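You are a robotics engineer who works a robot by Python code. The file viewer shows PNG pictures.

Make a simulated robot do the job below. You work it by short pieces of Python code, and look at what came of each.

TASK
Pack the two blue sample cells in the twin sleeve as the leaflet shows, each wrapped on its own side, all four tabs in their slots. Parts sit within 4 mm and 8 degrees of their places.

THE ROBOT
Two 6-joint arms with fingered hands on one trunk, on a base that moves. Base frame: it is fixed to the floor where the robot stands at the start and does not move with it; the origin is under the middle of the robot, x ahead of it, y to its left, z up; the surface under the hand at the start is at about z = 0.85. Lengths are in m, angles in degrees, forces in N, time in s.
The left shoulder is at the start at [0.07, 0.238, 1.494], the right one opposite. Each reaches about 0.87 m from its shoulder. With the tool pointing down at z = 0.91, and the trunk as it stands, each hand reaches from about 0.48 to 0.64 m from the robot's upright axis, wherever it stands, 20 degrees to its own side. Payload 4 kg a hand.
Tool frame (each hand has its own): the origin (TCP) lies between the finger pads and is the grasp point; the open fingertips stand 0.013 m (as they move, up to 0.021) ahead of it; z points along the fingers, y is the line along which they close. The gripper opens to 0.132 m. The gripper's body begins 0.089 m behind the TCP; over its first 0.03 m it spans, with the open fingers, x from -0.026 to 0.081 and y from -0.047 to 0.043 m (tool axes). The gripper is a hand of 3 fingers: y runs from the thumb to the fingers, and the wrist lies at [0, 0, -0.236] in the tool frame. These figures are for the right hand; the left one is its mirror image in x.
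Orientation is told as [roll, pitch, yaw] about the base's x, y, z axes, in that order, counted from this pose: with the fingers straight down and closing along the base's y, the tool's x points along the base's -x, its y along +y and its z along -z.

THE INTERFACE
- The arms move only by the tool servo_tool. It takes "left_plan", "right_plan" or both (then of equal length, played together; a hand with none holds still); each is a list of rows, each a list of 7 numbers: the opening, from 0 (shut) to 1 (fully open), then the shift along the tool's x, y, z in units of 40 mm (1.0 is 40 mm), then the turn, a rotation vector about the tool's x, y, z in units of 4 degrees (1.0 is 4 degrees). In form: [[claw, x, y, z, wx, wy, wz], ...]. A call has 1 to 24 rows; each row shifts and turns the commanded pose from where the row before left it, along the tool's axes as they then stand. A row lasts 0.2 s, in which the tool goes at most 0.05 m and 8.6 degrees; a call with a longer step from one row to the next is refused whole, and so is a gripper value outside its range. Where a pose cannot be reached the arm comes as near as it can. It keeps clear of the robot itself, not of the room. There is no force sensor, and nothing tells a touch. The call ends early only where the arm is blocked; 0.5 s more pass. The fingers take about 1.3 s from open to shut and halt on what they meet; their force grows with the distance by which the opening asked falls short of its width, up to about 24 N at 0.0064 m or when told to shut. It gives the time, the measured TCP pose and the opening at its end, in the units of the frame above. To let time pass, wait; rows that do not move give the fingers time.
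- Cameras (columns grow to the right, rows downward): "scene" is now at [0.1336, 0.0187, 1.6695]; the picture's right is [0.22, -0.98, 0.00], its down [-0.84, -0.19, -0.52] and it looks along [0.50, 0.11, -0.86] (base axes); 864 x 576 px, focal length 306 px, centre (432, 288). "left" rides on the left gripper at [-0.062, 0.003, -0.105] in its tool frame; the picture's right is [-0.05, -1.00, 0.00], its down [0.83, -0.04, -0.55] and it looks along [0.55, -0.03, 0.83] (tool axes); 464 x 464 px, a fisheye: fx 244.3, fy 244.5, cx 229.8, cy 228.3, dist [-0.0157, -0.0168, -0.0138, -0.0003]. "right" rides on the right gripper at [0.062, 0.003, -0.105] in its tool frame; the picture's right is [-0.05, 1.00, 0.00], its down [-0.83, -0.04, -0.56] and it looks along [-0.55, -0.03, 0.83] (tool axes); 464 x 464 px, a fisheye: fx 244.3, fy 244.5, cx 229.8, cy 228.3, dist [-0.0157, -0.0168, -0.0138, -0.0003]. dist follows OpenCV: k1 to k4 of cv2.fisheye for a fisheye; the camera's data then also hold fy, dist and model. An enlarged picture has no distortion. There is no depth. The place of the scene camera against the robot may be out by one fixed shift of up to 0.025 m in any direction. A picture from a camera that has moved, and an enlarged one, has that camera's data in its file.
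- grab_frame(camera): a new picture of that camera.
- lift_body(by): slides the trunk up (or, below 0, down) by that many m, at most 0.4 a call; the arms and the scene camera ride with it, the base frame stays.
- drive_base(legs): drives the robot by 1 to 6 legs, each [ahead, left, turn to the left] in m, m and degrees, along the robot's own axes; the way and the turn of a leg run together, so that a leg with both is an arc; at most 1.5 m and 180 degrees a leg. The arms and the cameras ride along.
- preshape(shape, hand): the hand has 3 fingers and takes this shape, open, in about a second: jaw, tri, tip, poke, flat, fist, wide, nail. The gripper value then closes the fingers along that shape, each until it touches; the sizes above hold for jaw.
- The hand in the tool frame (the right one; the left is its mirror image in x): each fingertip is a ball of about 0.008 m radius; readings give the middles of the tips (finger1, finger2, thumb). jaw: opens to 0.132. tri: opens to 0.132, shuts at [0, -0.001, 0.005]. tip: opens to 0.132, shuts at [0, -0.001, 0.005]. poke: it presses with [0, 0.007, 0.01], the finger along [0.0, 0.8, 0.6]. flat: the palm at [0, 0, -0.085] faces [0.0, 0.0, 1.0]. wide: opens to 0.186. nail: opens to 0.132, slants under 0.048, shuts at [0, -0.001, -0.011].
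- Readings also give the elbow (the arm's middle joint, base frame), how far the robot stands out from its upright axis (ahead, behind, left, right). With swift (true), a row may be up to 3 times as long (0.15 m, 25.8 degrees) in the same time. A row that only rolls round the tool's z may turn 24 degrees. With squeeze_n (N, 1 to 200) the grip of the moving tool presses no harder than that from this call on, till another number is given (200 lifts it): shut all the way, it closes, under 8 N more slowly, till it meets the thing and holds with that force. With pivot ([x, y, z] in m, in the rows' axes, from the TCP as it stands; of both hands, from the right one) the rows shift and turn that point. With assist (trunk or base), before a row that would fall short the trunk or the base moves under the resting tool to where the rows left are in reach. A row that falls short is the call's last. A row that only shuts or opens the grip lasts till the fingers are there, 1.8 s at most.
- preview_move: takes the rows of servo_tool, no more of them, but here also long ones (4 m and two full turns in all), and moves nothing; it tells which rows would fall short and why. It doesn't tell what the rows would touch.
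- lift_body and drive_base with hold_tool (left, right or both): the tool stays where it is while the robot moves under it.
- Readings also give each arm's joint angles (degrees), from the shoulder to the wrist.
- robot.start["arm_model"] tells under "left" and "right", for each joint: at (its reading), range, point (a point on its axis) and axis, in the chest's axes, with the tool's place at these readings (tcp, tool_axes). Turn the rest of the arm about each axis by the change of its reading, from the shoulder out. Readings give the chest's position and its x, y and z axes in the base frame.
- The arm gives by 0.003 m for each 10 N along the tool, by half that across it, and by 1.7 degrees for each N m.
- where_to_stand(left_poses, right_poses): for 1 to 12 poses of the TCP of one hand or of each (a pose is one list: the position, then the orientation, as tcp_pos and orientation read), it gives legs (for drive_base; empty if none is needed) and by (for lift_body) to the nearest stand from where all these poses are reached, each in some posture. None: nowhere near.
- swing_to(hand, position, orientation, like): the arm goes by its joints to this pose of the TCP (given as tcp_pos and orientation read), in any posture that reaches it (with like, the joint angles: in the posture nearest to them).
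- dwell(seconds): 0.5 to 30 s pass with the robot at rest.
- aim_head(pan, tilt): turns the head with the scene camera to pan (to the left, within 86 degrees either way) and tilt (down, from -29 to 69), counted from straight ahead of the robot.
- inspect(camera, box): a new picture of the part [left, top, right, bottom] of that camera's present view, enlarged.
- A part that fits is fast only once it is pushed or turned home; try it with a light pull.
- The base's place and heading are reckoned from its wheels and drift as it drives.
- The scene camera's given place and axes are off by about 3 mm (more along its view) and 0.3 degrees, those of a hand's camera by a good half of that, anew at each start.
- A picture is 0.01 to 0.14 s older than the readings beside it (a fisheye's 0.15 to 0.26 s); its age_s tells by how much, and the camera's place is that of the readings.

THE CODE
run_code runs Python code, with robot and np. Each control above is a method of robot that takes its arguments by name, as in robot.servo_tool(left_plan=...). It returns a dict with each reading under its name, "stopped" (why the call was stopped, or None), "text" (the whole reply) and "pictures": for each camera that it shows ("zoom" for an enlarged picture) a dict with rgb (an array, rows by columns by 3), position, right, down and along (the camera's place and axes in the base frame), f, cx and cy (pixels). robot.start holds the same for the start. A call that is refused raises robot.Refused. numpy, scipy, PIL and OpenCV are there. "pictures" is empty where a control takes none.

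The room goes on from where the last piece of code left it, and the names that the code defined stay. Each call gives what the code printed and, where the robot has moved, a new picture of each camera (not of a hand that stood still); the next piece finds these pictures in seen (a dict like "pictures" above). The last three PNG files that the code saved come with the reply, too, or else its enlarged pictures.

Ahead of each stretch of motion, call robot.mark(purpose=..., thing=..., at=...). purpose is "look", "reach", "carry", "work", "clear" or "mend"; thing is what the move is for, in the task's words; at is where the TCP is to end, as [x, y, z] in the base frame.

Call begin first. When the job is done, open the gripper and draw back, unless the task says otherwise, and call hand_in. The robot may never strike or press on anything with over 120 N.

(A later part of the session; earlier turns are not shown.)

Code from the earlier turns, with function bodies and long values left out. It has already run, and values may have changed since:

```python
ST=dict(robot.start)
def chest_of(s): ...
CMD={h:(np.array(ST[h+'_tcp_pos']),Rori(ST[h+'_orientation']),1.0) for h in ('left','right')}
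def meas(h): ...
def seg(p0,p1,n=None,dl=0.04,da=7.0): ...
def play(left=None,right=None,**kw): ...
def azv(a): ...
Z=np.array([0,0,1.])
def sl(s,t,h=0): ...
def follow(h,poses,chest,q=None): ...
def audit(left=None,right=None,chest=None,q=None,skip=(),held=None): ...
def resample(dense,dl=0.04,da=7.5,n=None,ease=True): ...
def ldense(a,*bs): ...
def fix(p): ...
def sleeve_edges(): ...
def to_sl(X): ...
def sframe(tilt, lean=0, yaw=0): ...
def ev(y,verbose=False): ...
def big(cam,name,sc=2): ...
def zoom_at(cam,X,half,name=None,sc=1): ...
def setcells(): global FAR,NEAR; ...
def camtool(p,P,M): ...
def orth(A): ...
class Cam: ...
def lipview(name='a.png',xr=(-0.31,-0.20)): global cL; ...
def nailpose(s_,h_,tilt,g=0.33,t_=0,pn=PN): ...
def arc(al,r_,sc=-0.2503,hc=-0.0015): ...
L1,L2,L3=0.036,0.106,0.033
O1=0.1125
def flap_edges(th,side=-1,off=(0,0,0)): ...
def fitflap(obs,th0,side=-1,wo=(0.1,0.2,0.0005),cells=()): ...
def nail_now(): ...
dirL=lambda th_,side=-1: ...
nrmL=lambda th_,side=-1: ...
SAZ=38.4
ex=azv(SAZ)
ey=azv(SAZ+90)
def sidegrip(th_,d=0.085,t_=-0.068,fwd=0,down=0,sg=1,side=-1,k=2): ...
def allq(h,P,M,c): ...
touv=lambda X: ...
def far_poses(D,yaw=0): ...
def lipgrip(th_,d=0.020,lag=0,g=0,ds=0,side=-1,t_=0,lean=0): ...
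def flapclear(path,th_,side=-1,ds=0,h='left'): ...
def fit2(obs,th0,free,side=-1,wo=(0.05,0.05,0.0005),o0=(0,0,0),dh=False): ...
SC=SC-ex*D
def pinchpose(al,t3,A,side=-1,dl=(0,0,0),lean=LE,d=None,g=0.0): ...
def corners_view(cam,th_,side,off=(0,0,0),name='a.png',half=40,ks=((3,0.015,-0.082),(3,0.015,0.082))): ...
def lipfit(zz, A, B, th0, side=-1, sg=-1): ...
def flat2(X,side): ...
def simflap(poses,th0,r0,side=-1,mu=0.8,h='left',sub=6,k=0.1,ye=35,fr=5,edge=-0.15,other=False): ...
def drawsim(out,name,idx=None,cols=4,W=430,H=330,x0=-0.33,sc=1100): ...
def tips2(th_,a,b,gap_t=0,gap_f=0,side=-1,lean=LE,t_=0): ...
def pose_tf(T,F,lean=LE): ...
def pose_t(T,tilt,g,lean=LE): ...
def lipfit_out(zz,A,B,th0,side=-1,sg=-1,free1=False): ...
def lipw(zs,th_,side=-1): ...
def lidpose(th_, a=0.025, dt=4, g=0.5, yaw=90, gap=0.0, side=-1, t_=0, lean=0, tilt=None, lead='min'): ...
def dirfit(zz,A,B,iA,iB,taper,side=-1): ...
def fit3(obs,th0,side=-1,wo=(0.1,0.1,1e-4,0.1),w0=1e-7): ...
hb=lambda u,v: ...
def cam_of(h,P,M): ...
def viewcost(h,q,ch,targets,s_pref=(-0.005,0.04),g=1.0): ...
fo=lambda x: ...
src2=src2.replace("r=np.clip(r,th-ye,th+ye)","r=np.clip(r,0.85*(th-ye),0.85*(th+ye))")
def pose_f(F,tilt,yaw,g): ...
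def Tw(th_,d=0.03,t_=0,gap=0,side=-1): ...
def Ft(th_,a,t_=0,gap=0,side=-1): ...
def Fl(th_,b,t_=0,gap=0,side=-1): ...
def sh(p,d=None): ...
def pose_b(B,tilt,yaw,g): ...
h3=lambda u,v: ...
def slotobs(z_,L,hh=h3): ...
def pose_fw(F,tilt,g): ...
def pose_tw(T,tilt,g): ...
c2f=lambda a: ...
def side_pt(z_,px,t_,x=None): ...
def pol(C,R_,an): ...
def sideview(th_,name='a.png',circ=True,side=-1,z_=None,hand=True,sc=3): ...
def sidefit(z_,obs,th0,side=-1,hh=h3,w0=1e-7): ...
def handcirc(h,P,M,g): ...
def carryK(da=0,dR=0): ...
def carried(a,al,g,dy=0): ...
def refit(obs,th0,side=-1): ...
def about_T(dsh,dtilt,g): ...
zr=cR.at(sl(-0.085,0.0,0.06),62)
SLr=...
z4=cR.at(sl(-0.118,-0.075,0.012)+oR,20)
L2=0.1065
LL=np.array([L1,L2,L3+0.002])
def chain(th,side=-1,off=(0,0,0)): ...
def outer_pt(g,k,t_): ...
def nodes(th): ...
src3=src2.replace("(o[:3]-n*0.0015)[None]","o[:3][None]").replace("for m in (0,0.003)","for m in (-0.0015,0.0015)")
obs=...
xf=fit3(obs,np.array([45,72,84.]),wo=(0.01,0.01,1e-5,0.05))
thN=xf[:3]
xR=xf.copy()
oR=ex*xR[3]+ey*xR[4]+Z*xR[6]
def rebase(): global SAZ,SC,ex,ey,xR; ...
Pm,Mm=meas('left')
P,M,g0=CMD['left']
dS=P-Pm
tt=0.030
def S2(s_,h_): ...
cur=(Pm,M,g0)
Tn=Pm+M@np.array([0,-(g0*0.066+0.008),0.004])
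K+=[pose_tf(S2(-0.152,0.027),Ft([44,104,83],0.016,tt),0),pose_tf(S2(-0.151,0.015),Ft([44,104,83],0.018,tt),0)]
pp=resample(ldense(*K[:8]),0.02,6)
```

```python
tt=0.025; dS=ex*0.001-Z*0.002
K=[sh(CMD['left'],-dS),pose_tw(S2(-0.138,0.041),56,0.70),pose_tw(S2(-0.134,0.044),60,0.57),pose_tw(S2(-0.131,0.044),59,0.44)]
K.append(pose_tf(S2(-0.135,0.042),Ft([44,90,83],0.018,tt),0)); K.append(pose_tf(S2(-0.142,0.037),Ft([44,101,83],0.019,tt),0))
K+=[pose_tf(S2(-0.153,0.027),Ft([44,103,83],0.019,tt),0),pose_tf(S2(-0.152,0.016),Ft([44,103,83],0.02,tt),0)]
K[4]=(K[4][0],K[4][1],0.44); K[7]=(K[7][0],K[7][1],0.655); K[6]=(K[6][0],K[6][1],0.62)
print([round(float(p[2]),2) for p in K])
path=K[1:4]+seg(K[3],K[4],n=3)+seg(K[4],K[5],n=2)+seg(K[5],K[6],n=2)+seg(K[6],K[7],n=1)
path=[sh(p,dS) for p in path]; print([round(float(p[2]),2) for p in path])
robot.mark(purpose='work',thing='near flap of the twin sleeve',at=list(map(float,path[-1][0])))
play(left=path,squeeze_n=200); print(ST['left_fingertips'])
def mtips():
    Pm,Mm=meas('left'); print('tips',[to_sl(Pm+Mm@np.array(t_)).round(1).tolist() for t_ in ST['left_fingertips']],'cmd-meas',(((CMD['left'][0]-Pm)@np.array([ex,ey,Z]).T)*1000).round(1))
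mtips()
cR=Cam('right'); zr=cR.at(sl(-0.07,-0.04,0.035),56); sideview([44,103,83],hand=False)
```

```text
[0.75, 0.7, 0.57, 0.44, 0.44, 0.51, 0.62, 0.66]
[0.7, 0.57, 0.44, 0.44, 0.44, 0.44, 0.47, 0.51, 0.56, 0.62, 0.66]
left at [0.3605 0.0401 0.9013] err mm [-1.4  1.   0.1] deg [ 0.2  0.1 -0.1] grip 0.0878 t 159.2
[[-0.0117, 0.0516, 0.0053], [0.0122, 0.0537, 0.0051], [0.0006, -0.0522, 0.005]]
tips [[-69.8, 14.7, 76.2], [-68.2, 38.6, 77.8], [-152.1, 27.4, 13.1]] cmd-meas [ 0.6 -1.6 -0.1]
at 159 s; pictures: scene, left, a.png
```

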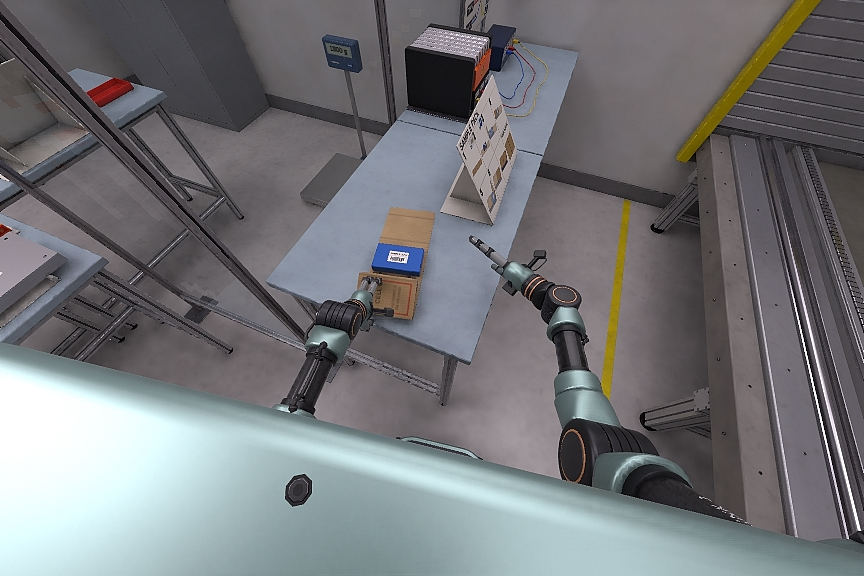

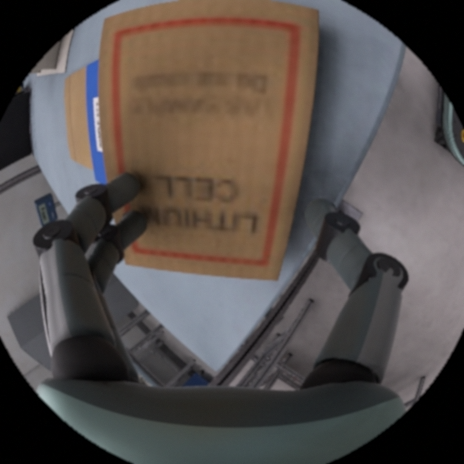

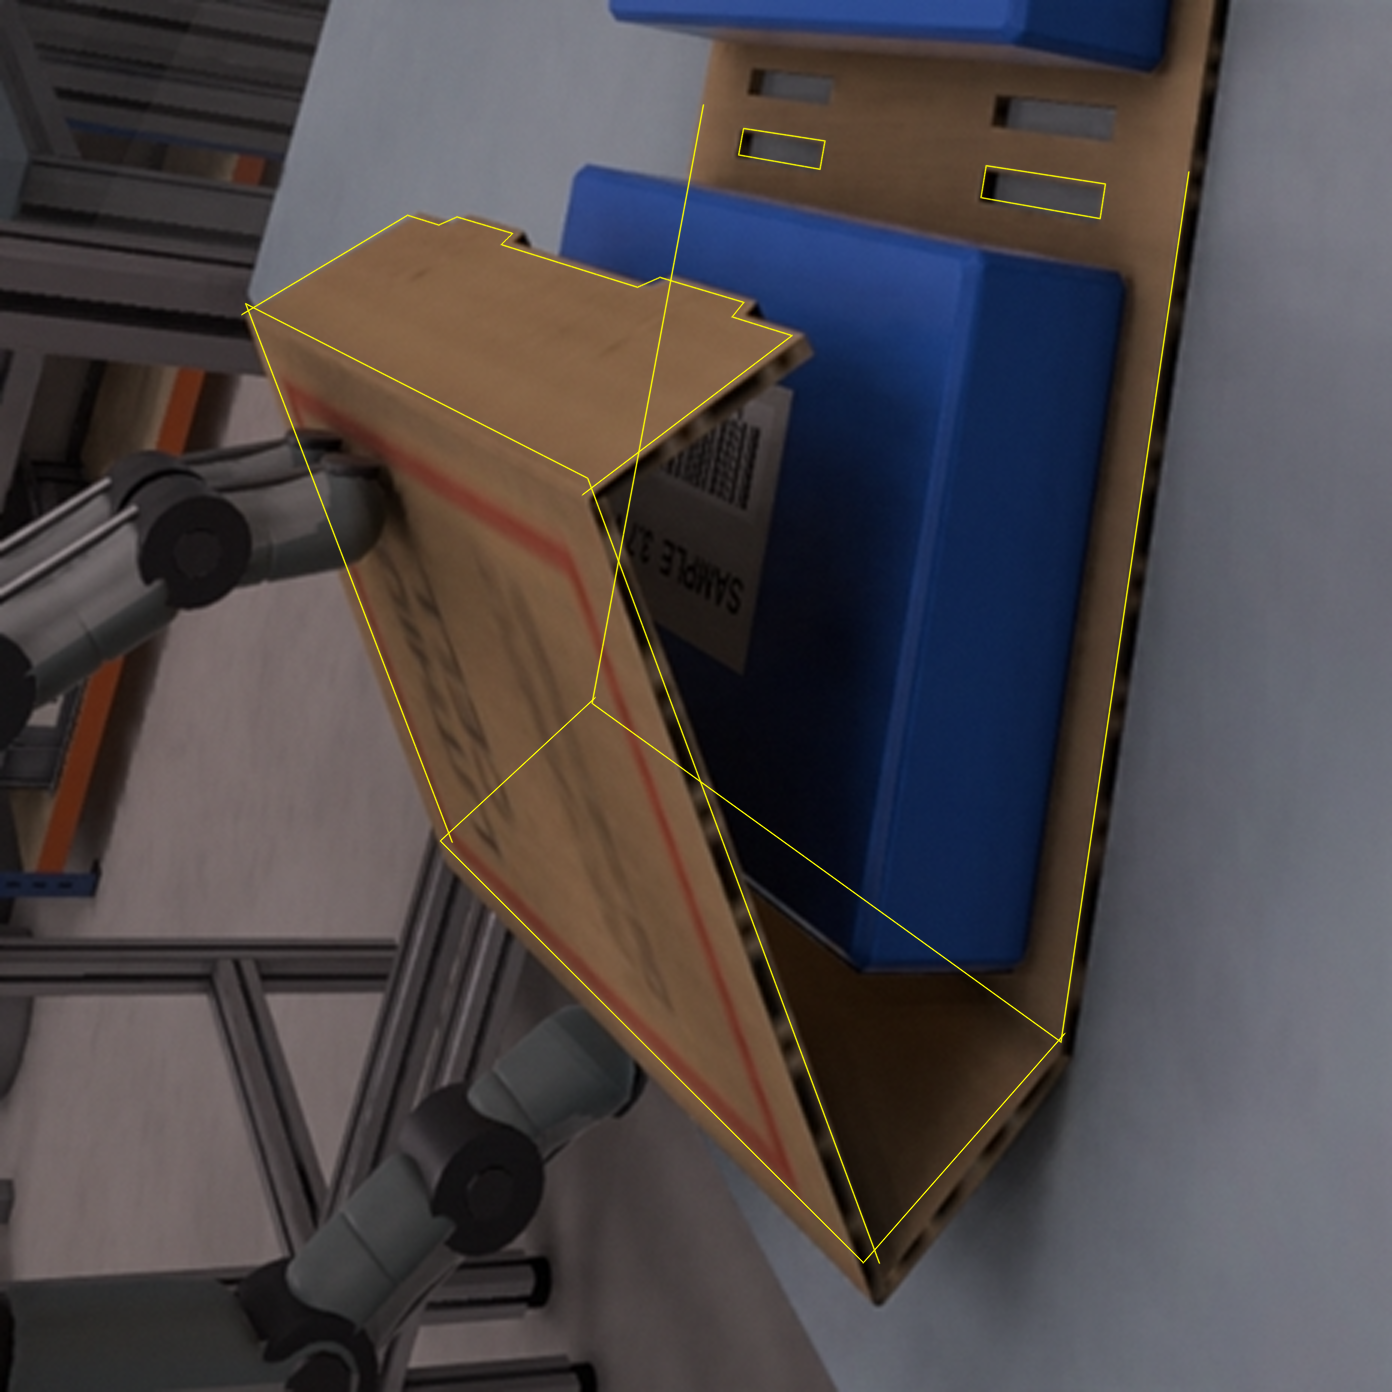

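```python
import inspect as _i
mtips(); print(ST['left_grip_width'], CMD['left'][2], dS)
cR=Cam('right'); zr=cR.at(sl(-0.075,0,0.045),70,None) if False else None
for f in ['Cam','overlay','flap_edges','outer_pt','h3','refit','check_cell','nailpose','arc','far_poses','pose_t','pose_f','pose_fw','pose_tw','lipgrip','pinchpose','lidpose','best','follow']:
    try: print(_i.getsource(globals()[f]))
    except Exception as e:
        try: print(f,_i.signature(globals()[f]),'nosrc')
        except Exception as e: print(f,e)
```

```text
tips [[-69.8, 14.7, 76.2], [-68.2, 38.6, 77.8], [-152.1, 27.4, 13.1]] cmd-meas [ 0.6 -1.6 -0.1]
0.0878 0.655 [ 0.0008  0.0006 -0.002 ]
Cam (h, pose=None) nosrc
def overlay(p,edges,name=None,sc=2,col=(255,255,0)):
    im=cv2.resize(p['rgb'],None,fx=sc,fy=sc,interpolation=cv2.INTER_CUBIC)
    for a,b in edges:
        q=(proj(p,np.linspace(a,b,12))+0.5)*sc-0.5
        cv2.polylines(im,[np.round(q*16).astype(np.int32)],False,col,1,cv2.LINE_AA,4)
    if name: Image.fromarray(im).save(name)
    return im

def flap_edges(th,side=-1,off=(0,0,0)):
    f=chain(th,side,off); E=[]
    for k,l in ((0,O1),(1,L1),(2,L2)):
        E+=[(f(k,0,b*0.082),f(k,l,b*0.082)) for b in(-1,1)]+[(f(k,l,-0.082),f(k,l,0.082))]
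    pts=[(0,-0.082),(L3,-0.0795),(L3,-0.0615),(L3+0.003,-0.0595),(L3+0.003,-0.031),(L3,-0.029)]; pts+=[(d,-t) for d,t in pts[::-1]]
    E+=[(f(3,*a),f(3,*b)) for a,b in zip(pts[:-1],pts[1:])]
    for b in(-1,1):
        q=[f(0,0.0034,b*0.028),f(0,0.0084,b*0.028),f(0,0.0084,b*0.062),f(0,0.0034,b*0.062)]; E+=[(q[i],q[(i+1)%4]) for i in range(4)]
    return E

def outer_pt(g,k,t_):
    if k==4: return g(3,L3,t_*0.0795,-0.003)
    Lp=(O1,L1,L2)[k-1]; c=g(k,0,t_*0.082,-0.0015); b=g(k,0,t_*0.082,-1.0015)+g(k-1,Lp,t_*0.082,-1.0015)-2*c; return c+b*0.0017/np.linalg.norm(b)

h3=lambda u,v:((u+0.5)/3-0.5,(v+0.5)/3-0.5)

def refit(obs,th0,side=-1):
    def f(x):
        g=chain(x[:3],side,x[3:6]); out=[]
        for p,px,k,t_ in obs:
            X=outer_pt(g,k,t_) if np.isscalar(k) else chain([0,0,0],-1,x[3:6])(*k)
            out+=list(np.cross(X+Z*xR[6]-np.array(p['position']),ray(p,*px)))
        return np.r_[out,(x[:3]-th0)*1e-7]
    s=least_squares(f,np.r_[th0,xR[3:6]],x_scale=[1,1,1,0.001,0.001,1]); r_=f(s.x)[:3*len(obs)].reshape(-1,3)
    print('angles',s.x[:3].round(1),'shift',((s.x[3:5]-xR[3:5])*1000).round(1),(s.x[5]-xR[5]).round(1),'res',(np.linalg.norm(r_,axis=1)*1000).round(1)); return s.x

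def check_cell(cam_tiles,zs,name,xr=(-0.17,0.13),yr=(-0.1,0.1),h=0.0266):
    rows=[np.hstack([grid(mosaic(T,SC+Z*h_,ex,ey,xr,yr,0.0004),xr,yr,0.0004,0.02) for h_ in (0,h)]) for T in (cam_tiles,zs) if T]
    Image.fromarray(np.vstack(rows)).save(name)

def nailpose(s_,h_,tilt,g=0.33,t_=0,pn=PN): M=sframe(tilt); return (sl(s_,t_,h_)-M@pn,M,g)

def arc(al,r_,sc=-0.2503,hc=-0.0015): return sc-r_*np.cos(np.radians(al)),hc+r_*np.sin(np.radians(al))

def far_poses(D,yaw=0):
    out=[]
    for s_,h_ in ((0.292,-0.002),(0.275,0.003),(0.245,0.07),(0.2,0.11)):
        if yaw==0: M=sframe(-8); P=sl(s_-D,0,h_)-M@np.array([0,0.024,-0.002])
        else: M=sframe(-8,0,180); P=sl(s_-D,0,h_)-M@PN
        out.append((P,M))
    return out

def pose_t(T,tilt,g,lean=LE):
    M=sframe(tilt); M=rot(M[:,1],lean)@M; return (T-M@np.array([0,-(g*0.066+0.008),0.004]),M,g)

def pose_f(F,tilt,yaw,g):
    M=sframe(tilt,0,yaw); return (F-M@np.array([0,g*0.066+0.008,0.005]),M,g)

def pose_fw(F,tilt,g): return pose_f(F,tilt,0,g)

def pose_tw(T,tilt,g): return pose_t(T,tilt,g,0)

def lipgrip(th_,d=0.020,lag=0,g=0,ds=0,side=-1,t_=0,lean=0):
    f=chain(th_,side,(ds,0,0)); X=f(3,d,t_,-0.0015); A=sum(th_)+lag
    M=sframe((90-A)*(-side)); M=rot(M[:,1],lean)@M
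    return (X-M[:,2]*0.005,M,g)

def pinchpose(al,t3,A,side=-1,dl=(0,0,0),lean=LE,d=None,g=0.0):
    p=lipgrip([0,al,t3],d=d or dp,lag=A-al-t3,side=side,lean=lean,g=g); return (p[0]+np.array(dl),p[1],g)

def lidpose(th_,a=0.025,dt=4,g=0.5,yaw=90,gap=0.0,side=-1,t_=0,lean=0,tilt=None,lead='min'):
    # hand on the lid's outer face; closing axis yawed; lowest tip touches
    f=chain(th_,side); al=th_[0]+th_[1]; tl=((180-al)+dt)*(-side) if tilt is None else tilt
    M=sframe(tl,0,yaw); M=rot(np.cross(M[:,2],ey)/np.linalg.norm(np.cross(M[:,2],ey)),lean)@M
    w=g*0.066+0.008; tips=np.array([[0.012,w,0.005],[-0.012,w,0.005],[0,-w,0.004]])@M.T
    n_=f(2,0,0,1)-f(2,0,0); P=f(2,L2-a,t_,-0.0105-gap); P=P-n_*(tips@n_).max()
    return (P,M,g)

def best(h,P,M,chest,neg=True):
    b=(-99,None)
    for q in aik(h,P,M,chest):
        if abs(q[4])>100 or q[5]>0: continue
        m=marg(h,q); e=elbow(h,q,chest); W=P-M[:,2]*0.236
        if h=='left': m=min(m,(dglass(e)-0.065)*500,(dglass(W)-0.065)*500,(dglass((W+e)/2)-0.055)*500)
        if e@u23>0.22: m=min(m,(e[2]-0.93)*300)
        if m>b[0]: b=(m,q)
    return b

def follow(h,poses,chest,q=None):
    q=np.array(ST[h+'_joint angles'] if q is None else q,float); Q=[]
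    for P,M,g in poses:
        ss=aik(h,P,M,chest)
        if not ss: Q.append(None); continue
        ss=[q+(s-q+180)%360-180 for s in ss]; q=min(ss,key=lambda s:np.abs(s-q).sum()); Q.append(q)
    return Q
at 159 s; pictures: none, as the robot has not moved
```

```python
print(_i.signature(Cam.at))
cR=Cam('right'); zr=cR.at(sl(-0.075,0,0.04),85,'z.png')
sideview([42,105,83],'a.png',z_=zr,hand=False)
for th in ([50,101,83],[60,98,83],[70,95,83],[78,93,83],[82,94,83],[83,96,83]):
    p=pose_tf(Tw(th,0.031,tt,0.001),Ft(th,0.015,tt),0)
    g=chain(th,-1)
    print(th,to_sl(p[0]).round(1),round(p[2],3),'tilt',np.degrees(np.arctan2(p[1][:,2]@ex,-p[1][2,2])).round(1),'tab',to_sl(g(3,0.036,0,-0.0015)).round(1),'apex',to_sl(g(3,0,0)).round(1))
print(to_sl(CMD['left'][0]),np.degrees(np.arctan2(CMD['left'][1][:,2]@ex,-CMD['left'][1][2,2])))
```

```text
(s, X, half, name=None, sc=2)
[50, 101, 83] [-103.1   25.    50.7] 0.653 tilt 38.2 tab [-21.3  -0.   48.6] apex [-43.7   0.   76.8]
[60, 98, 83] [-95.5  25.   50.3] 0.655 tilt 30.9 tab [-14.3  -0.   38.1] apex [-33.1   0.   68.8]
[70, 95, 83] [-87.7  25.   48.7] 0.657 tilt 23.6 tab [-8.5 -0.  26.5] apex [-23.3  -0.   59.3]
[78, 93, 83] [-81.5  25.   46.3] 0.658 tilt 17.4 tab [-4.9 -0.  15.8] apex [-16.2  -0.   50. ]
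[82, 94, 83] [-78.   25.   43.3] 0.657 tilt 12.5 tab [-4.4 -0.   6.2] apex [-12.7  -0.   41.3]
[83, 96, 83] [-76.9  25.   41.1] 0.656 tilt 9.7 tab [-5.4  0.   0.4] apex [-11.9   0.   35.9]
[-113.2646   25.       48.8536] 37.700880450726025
at 159 s; pictures: z.png, a.png
```

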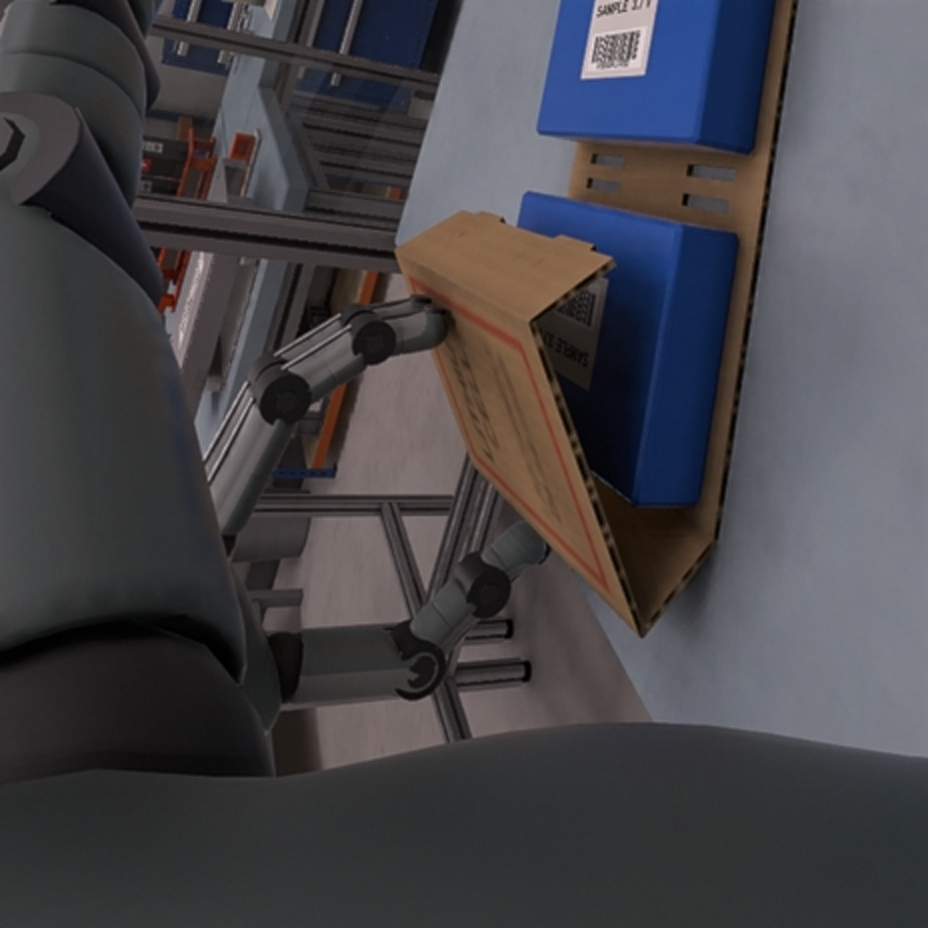

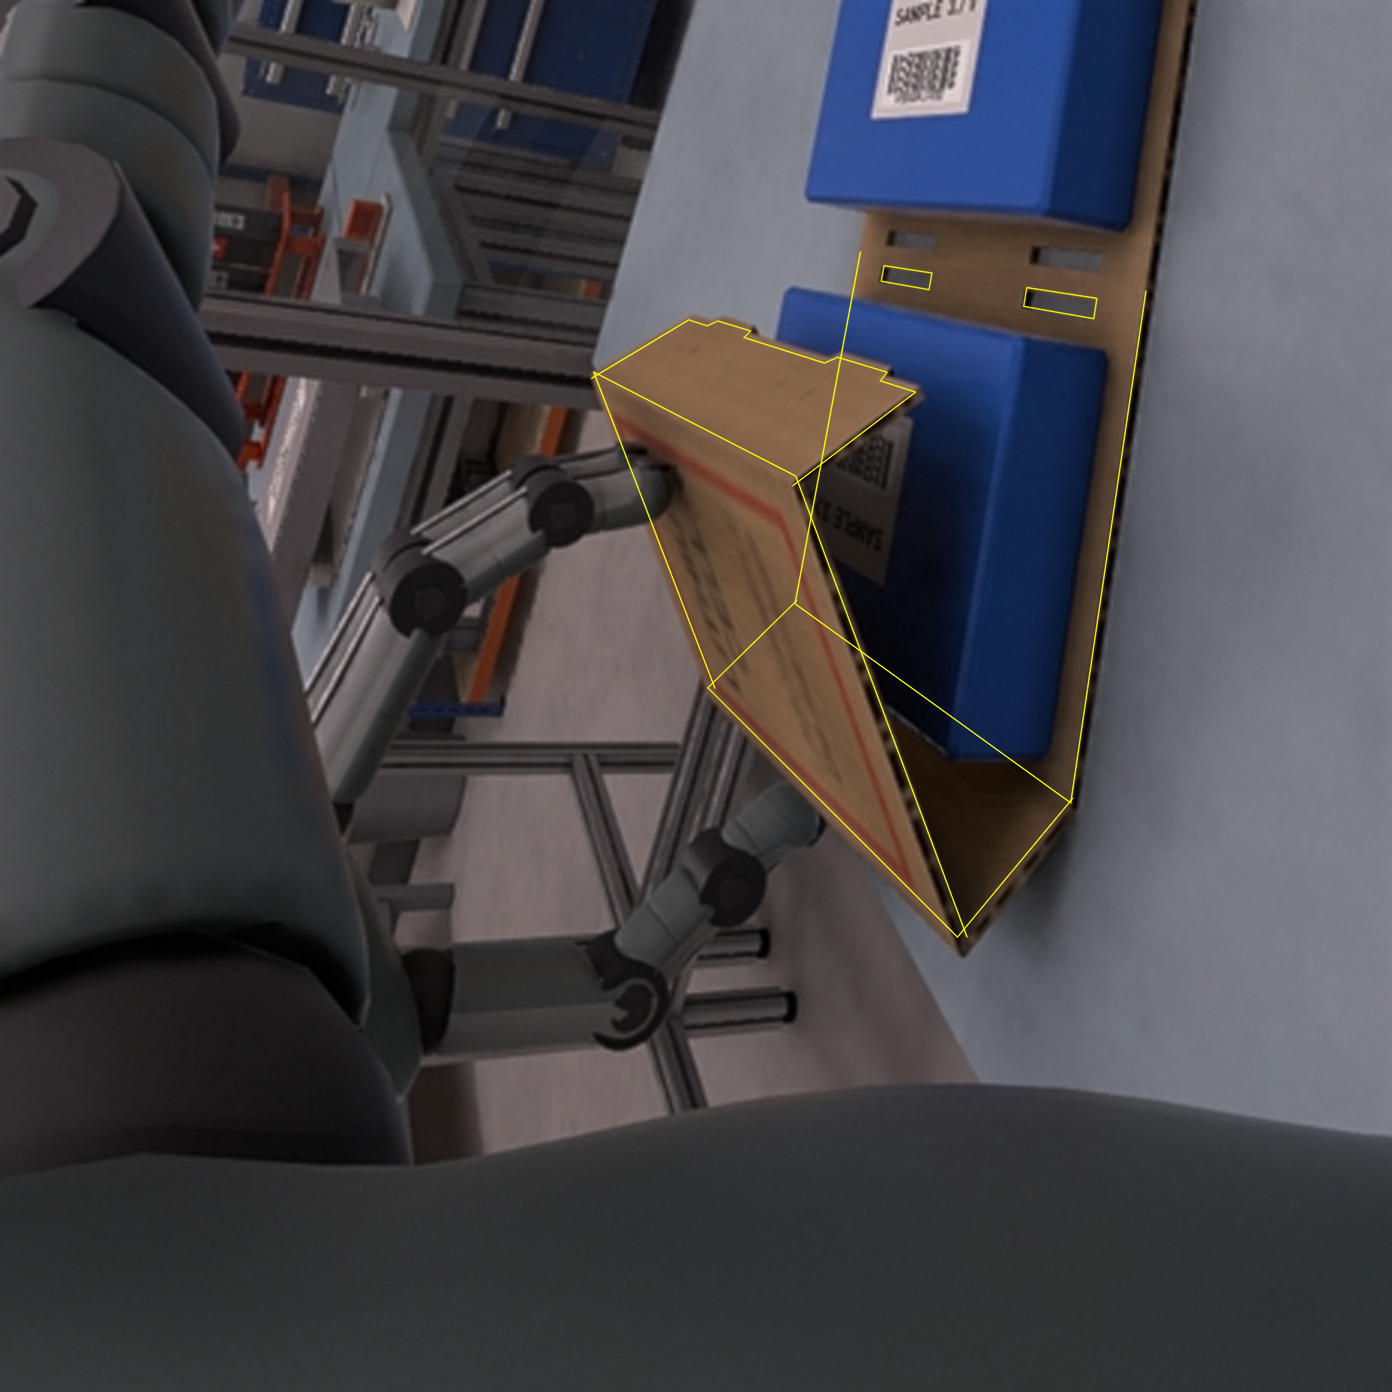

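```python
dS=np.zeros(3)
ths=([50,101,83],[60,98,83],[70,95,83],[78,93,83])
ps=[pose_tf(Tw(th,0.031,tt,0.001),Ft(th,0.015,tt),0) for th in ths]
ps=[(p[0],p[1],0.655) for p in ps]
rows=[];last=CMD['left']
for p in ps:
    rows+=seg(last,p,n=2); last=p
audit(left=rows)
robot.mark(purpose='work',thing='near flap of the twin sleeve: fold it over its cell',at=list(map(float,ps[-1][0])))
play(left=rows); mtips()
cR=Cam('right'); zr=cR.at(sl(-0.06,0,0.03),85)
sideview(ths[-1],'a.png',z_=zr,hand=False)
```

```text
left 8 rows; unreachable 0 margin 31.6 maxstep 5.0 end q [  5.   2.   0.  84.   1. -72.   3.]
  clear {'table': 0.01, 'glass': 0.309, 'leaf': 0.36, 'leafback': 0.385, 'leafbase': 0.344, 'cellN': 0.016, 'cellF': 0.047}
  arm-arm 0.193 at row 7
left at [0.3853 0.0573 0.8998] err mm [-2.1 -0.8  1.1] deg [-0.1 -0.1 -0.2] grip 0.0876 t 161.3
tips [[-33.0, 13.6, 58.2], [-32.9, 36.5, 58.2], [-133.8, 24.9, 27.7]] cmd-meas [ 2.2 -0.6 -1.1]
at 162 s; pictures: scene, left, a.png
```

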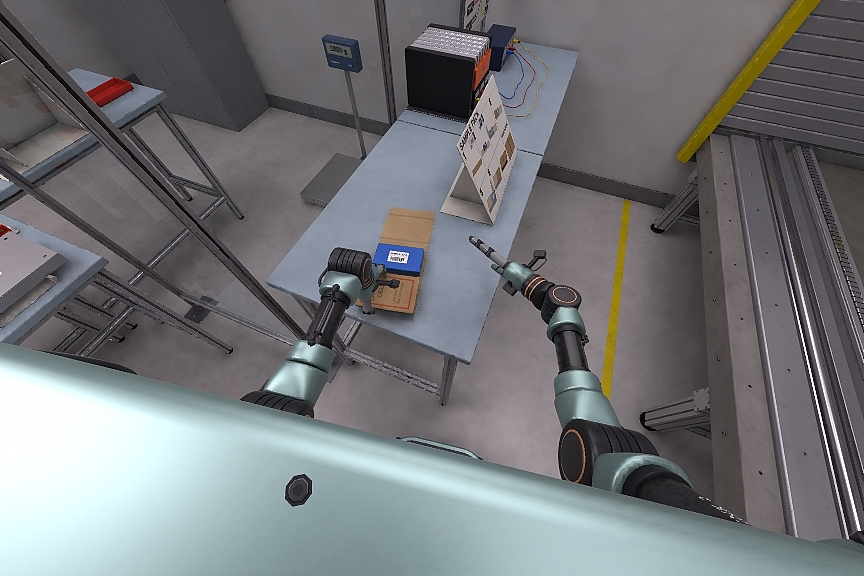

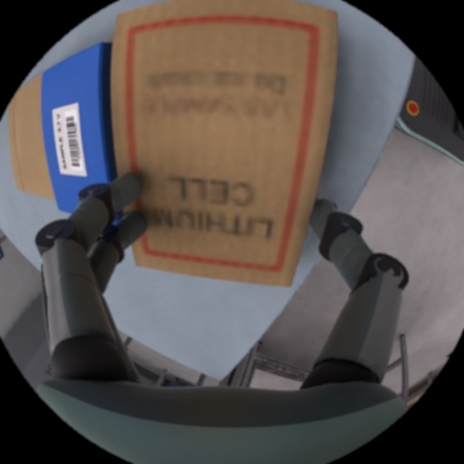

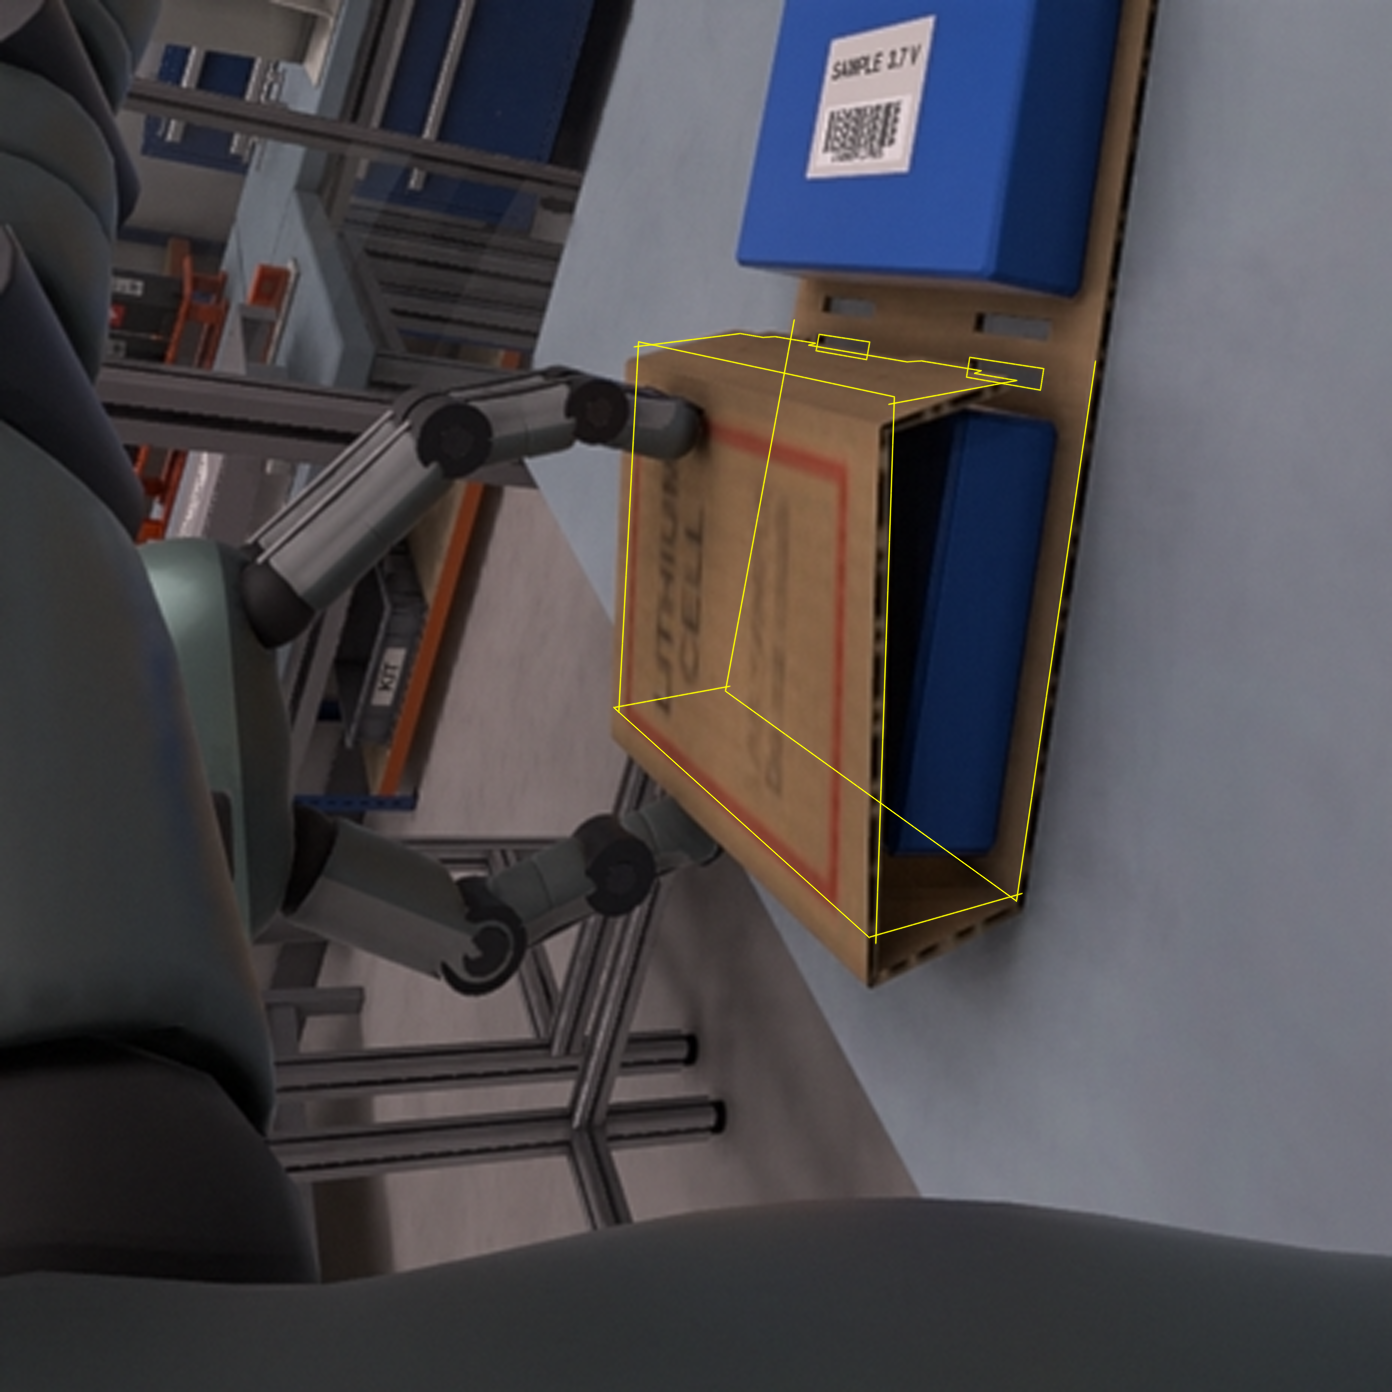

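```python
th=sidefit(zr,[((1021,905),1,-1),((872,987),2,-1),((884,424),3,-1),((1008,385),4,-1),((627,362),3,1),((612,735),2,1)],[70,100,80])
sideview(th,'a.png',z_=zr,hand=False)
z2=cR.at(sl(-0.008,-0.03,0.02),38,'z.png',3)
```

```text
angles [ 67.6 102.7  79.1] res [1.2 1.1 0.9 0.8 0.7 1.4] tab mid [-8.6 -0.  15.9] apex [-22.6   0.   49.1]
at 162 s; pictures: a.png, z.png
```

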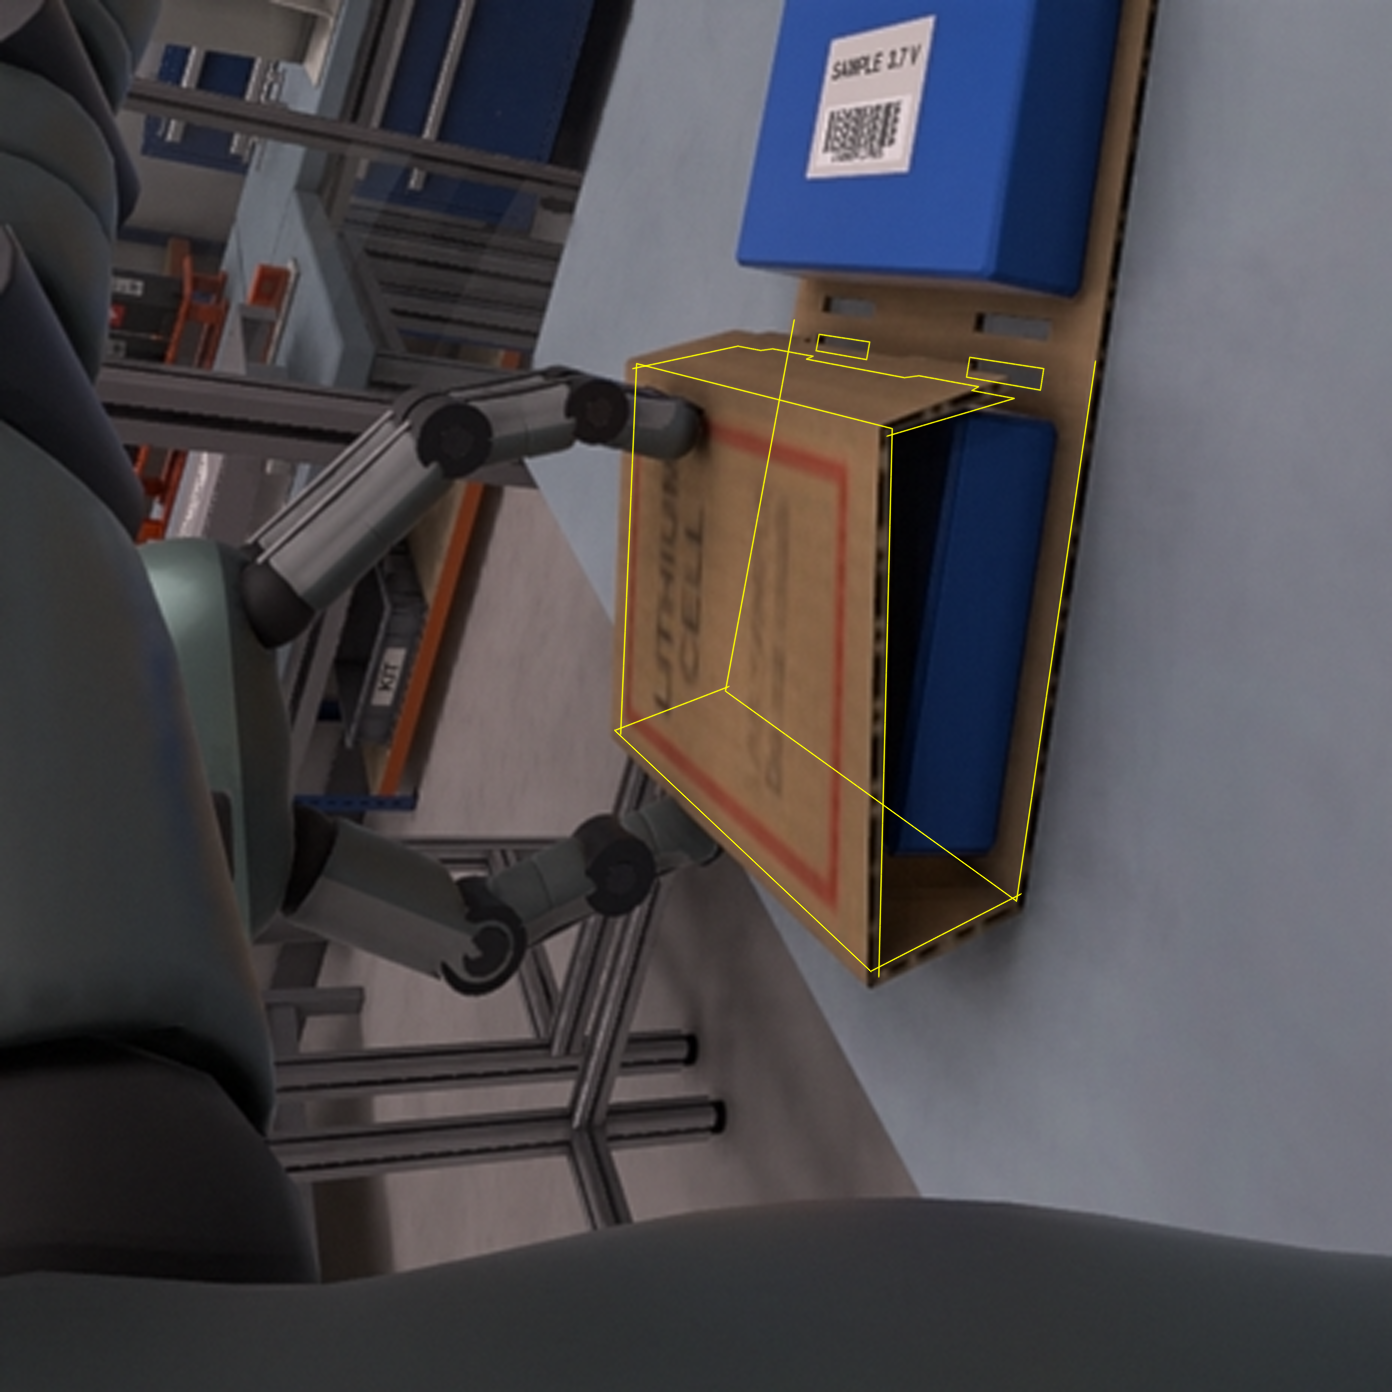

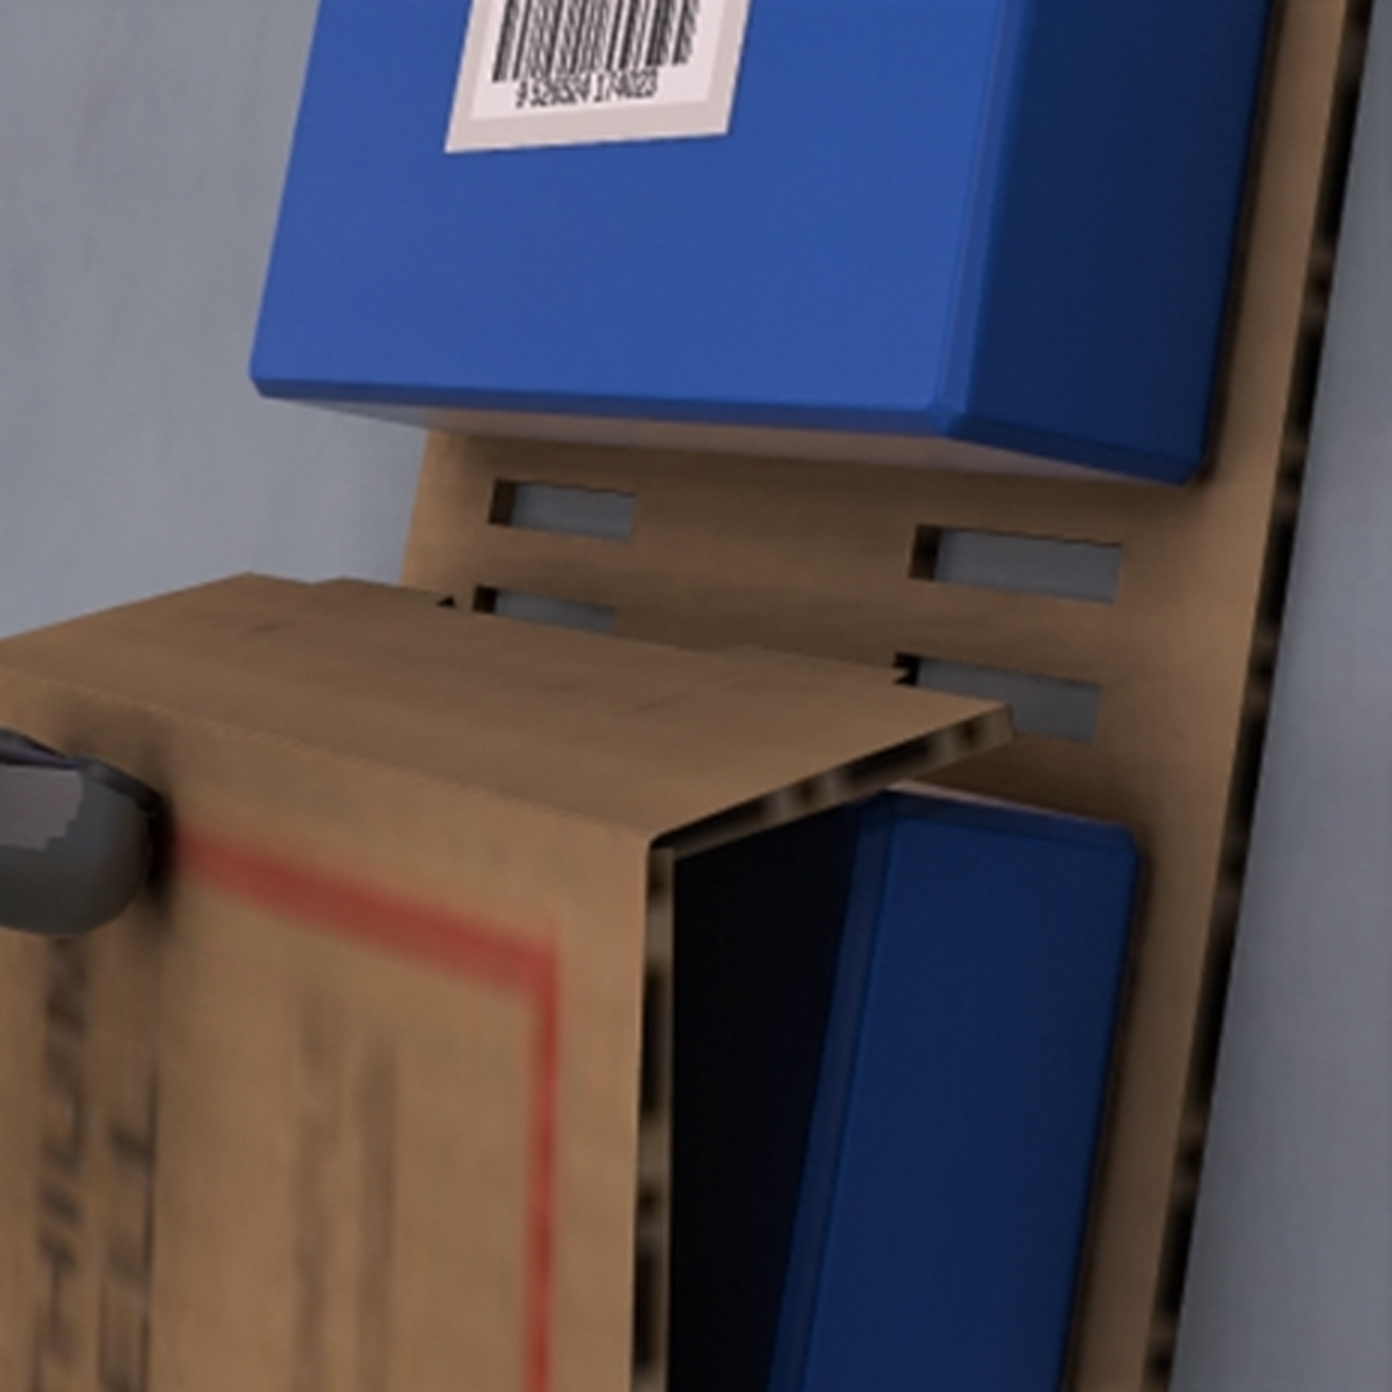

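```python
def cmdtips(p=None):
    P,M,g=p or CMD['left']; w=g*0.066+0.008
    return P+M@np.array([0,-w,0.0045]),P+M@np.array([0,w,0.0045])
def nudge(dT,dF,p=None):
    p=p or CMD['left']; T,F=cmdtips(p); T=T+(ex*dT[0]+Z*dT[1])/1000; F=F+(ex*dF[0]+Z*dF[1])/1000
    v=F-T; M=sframe(np.degrees(np.arctan2(v[2],v@ex))); w=p[2]*0.066+0.008
    return (T-M@np.array([0,-w,0.0045]),M,p[2])
p=nudge((5.5,-1.2),(7.5,-9.7)); print([to_sl(x).round(1) for x in cmdtips()],[to_sl(x).round(1) for x in cmdtips(p)])
robot.mark(purpose='work',thing='near flap: line its tabs up over their slots',at=list(map(float,p[0])))
play(left=seg(CMD['left'],p,n=3)); mtips()
cR=Cam('right'); zr=cR.at(sl(-0.06,0,0.03),85)
z2=cR.at(sl(-0.008,-0.03,0.015),38,'z.png',3)
sideview([76,100,79],'a.png',z_=zr,hand=False)
```

```text
[array([-129. ,   25. ,   26.7]), array([-31.3,  25. ,  57.4])] [array([-123.5,   25. ,   25.5]), array([-23.5,  25. ,  47.7])]
left at [0.3928 0.0621 0.8944] err mm [-0.2 -0.2  1. ] deg [-0.1  0.2 -0.1] grip 0.0869 t 162.9
tips [[-23.3, 13.1, 48.2], [-24.0, 37.1, 49.1], [-125.0, 25.3, 27.2]] cmd-meas [ 0.3  0.  -1. ]
at 163 s; pictures: scene, left, z.png, a.png
```

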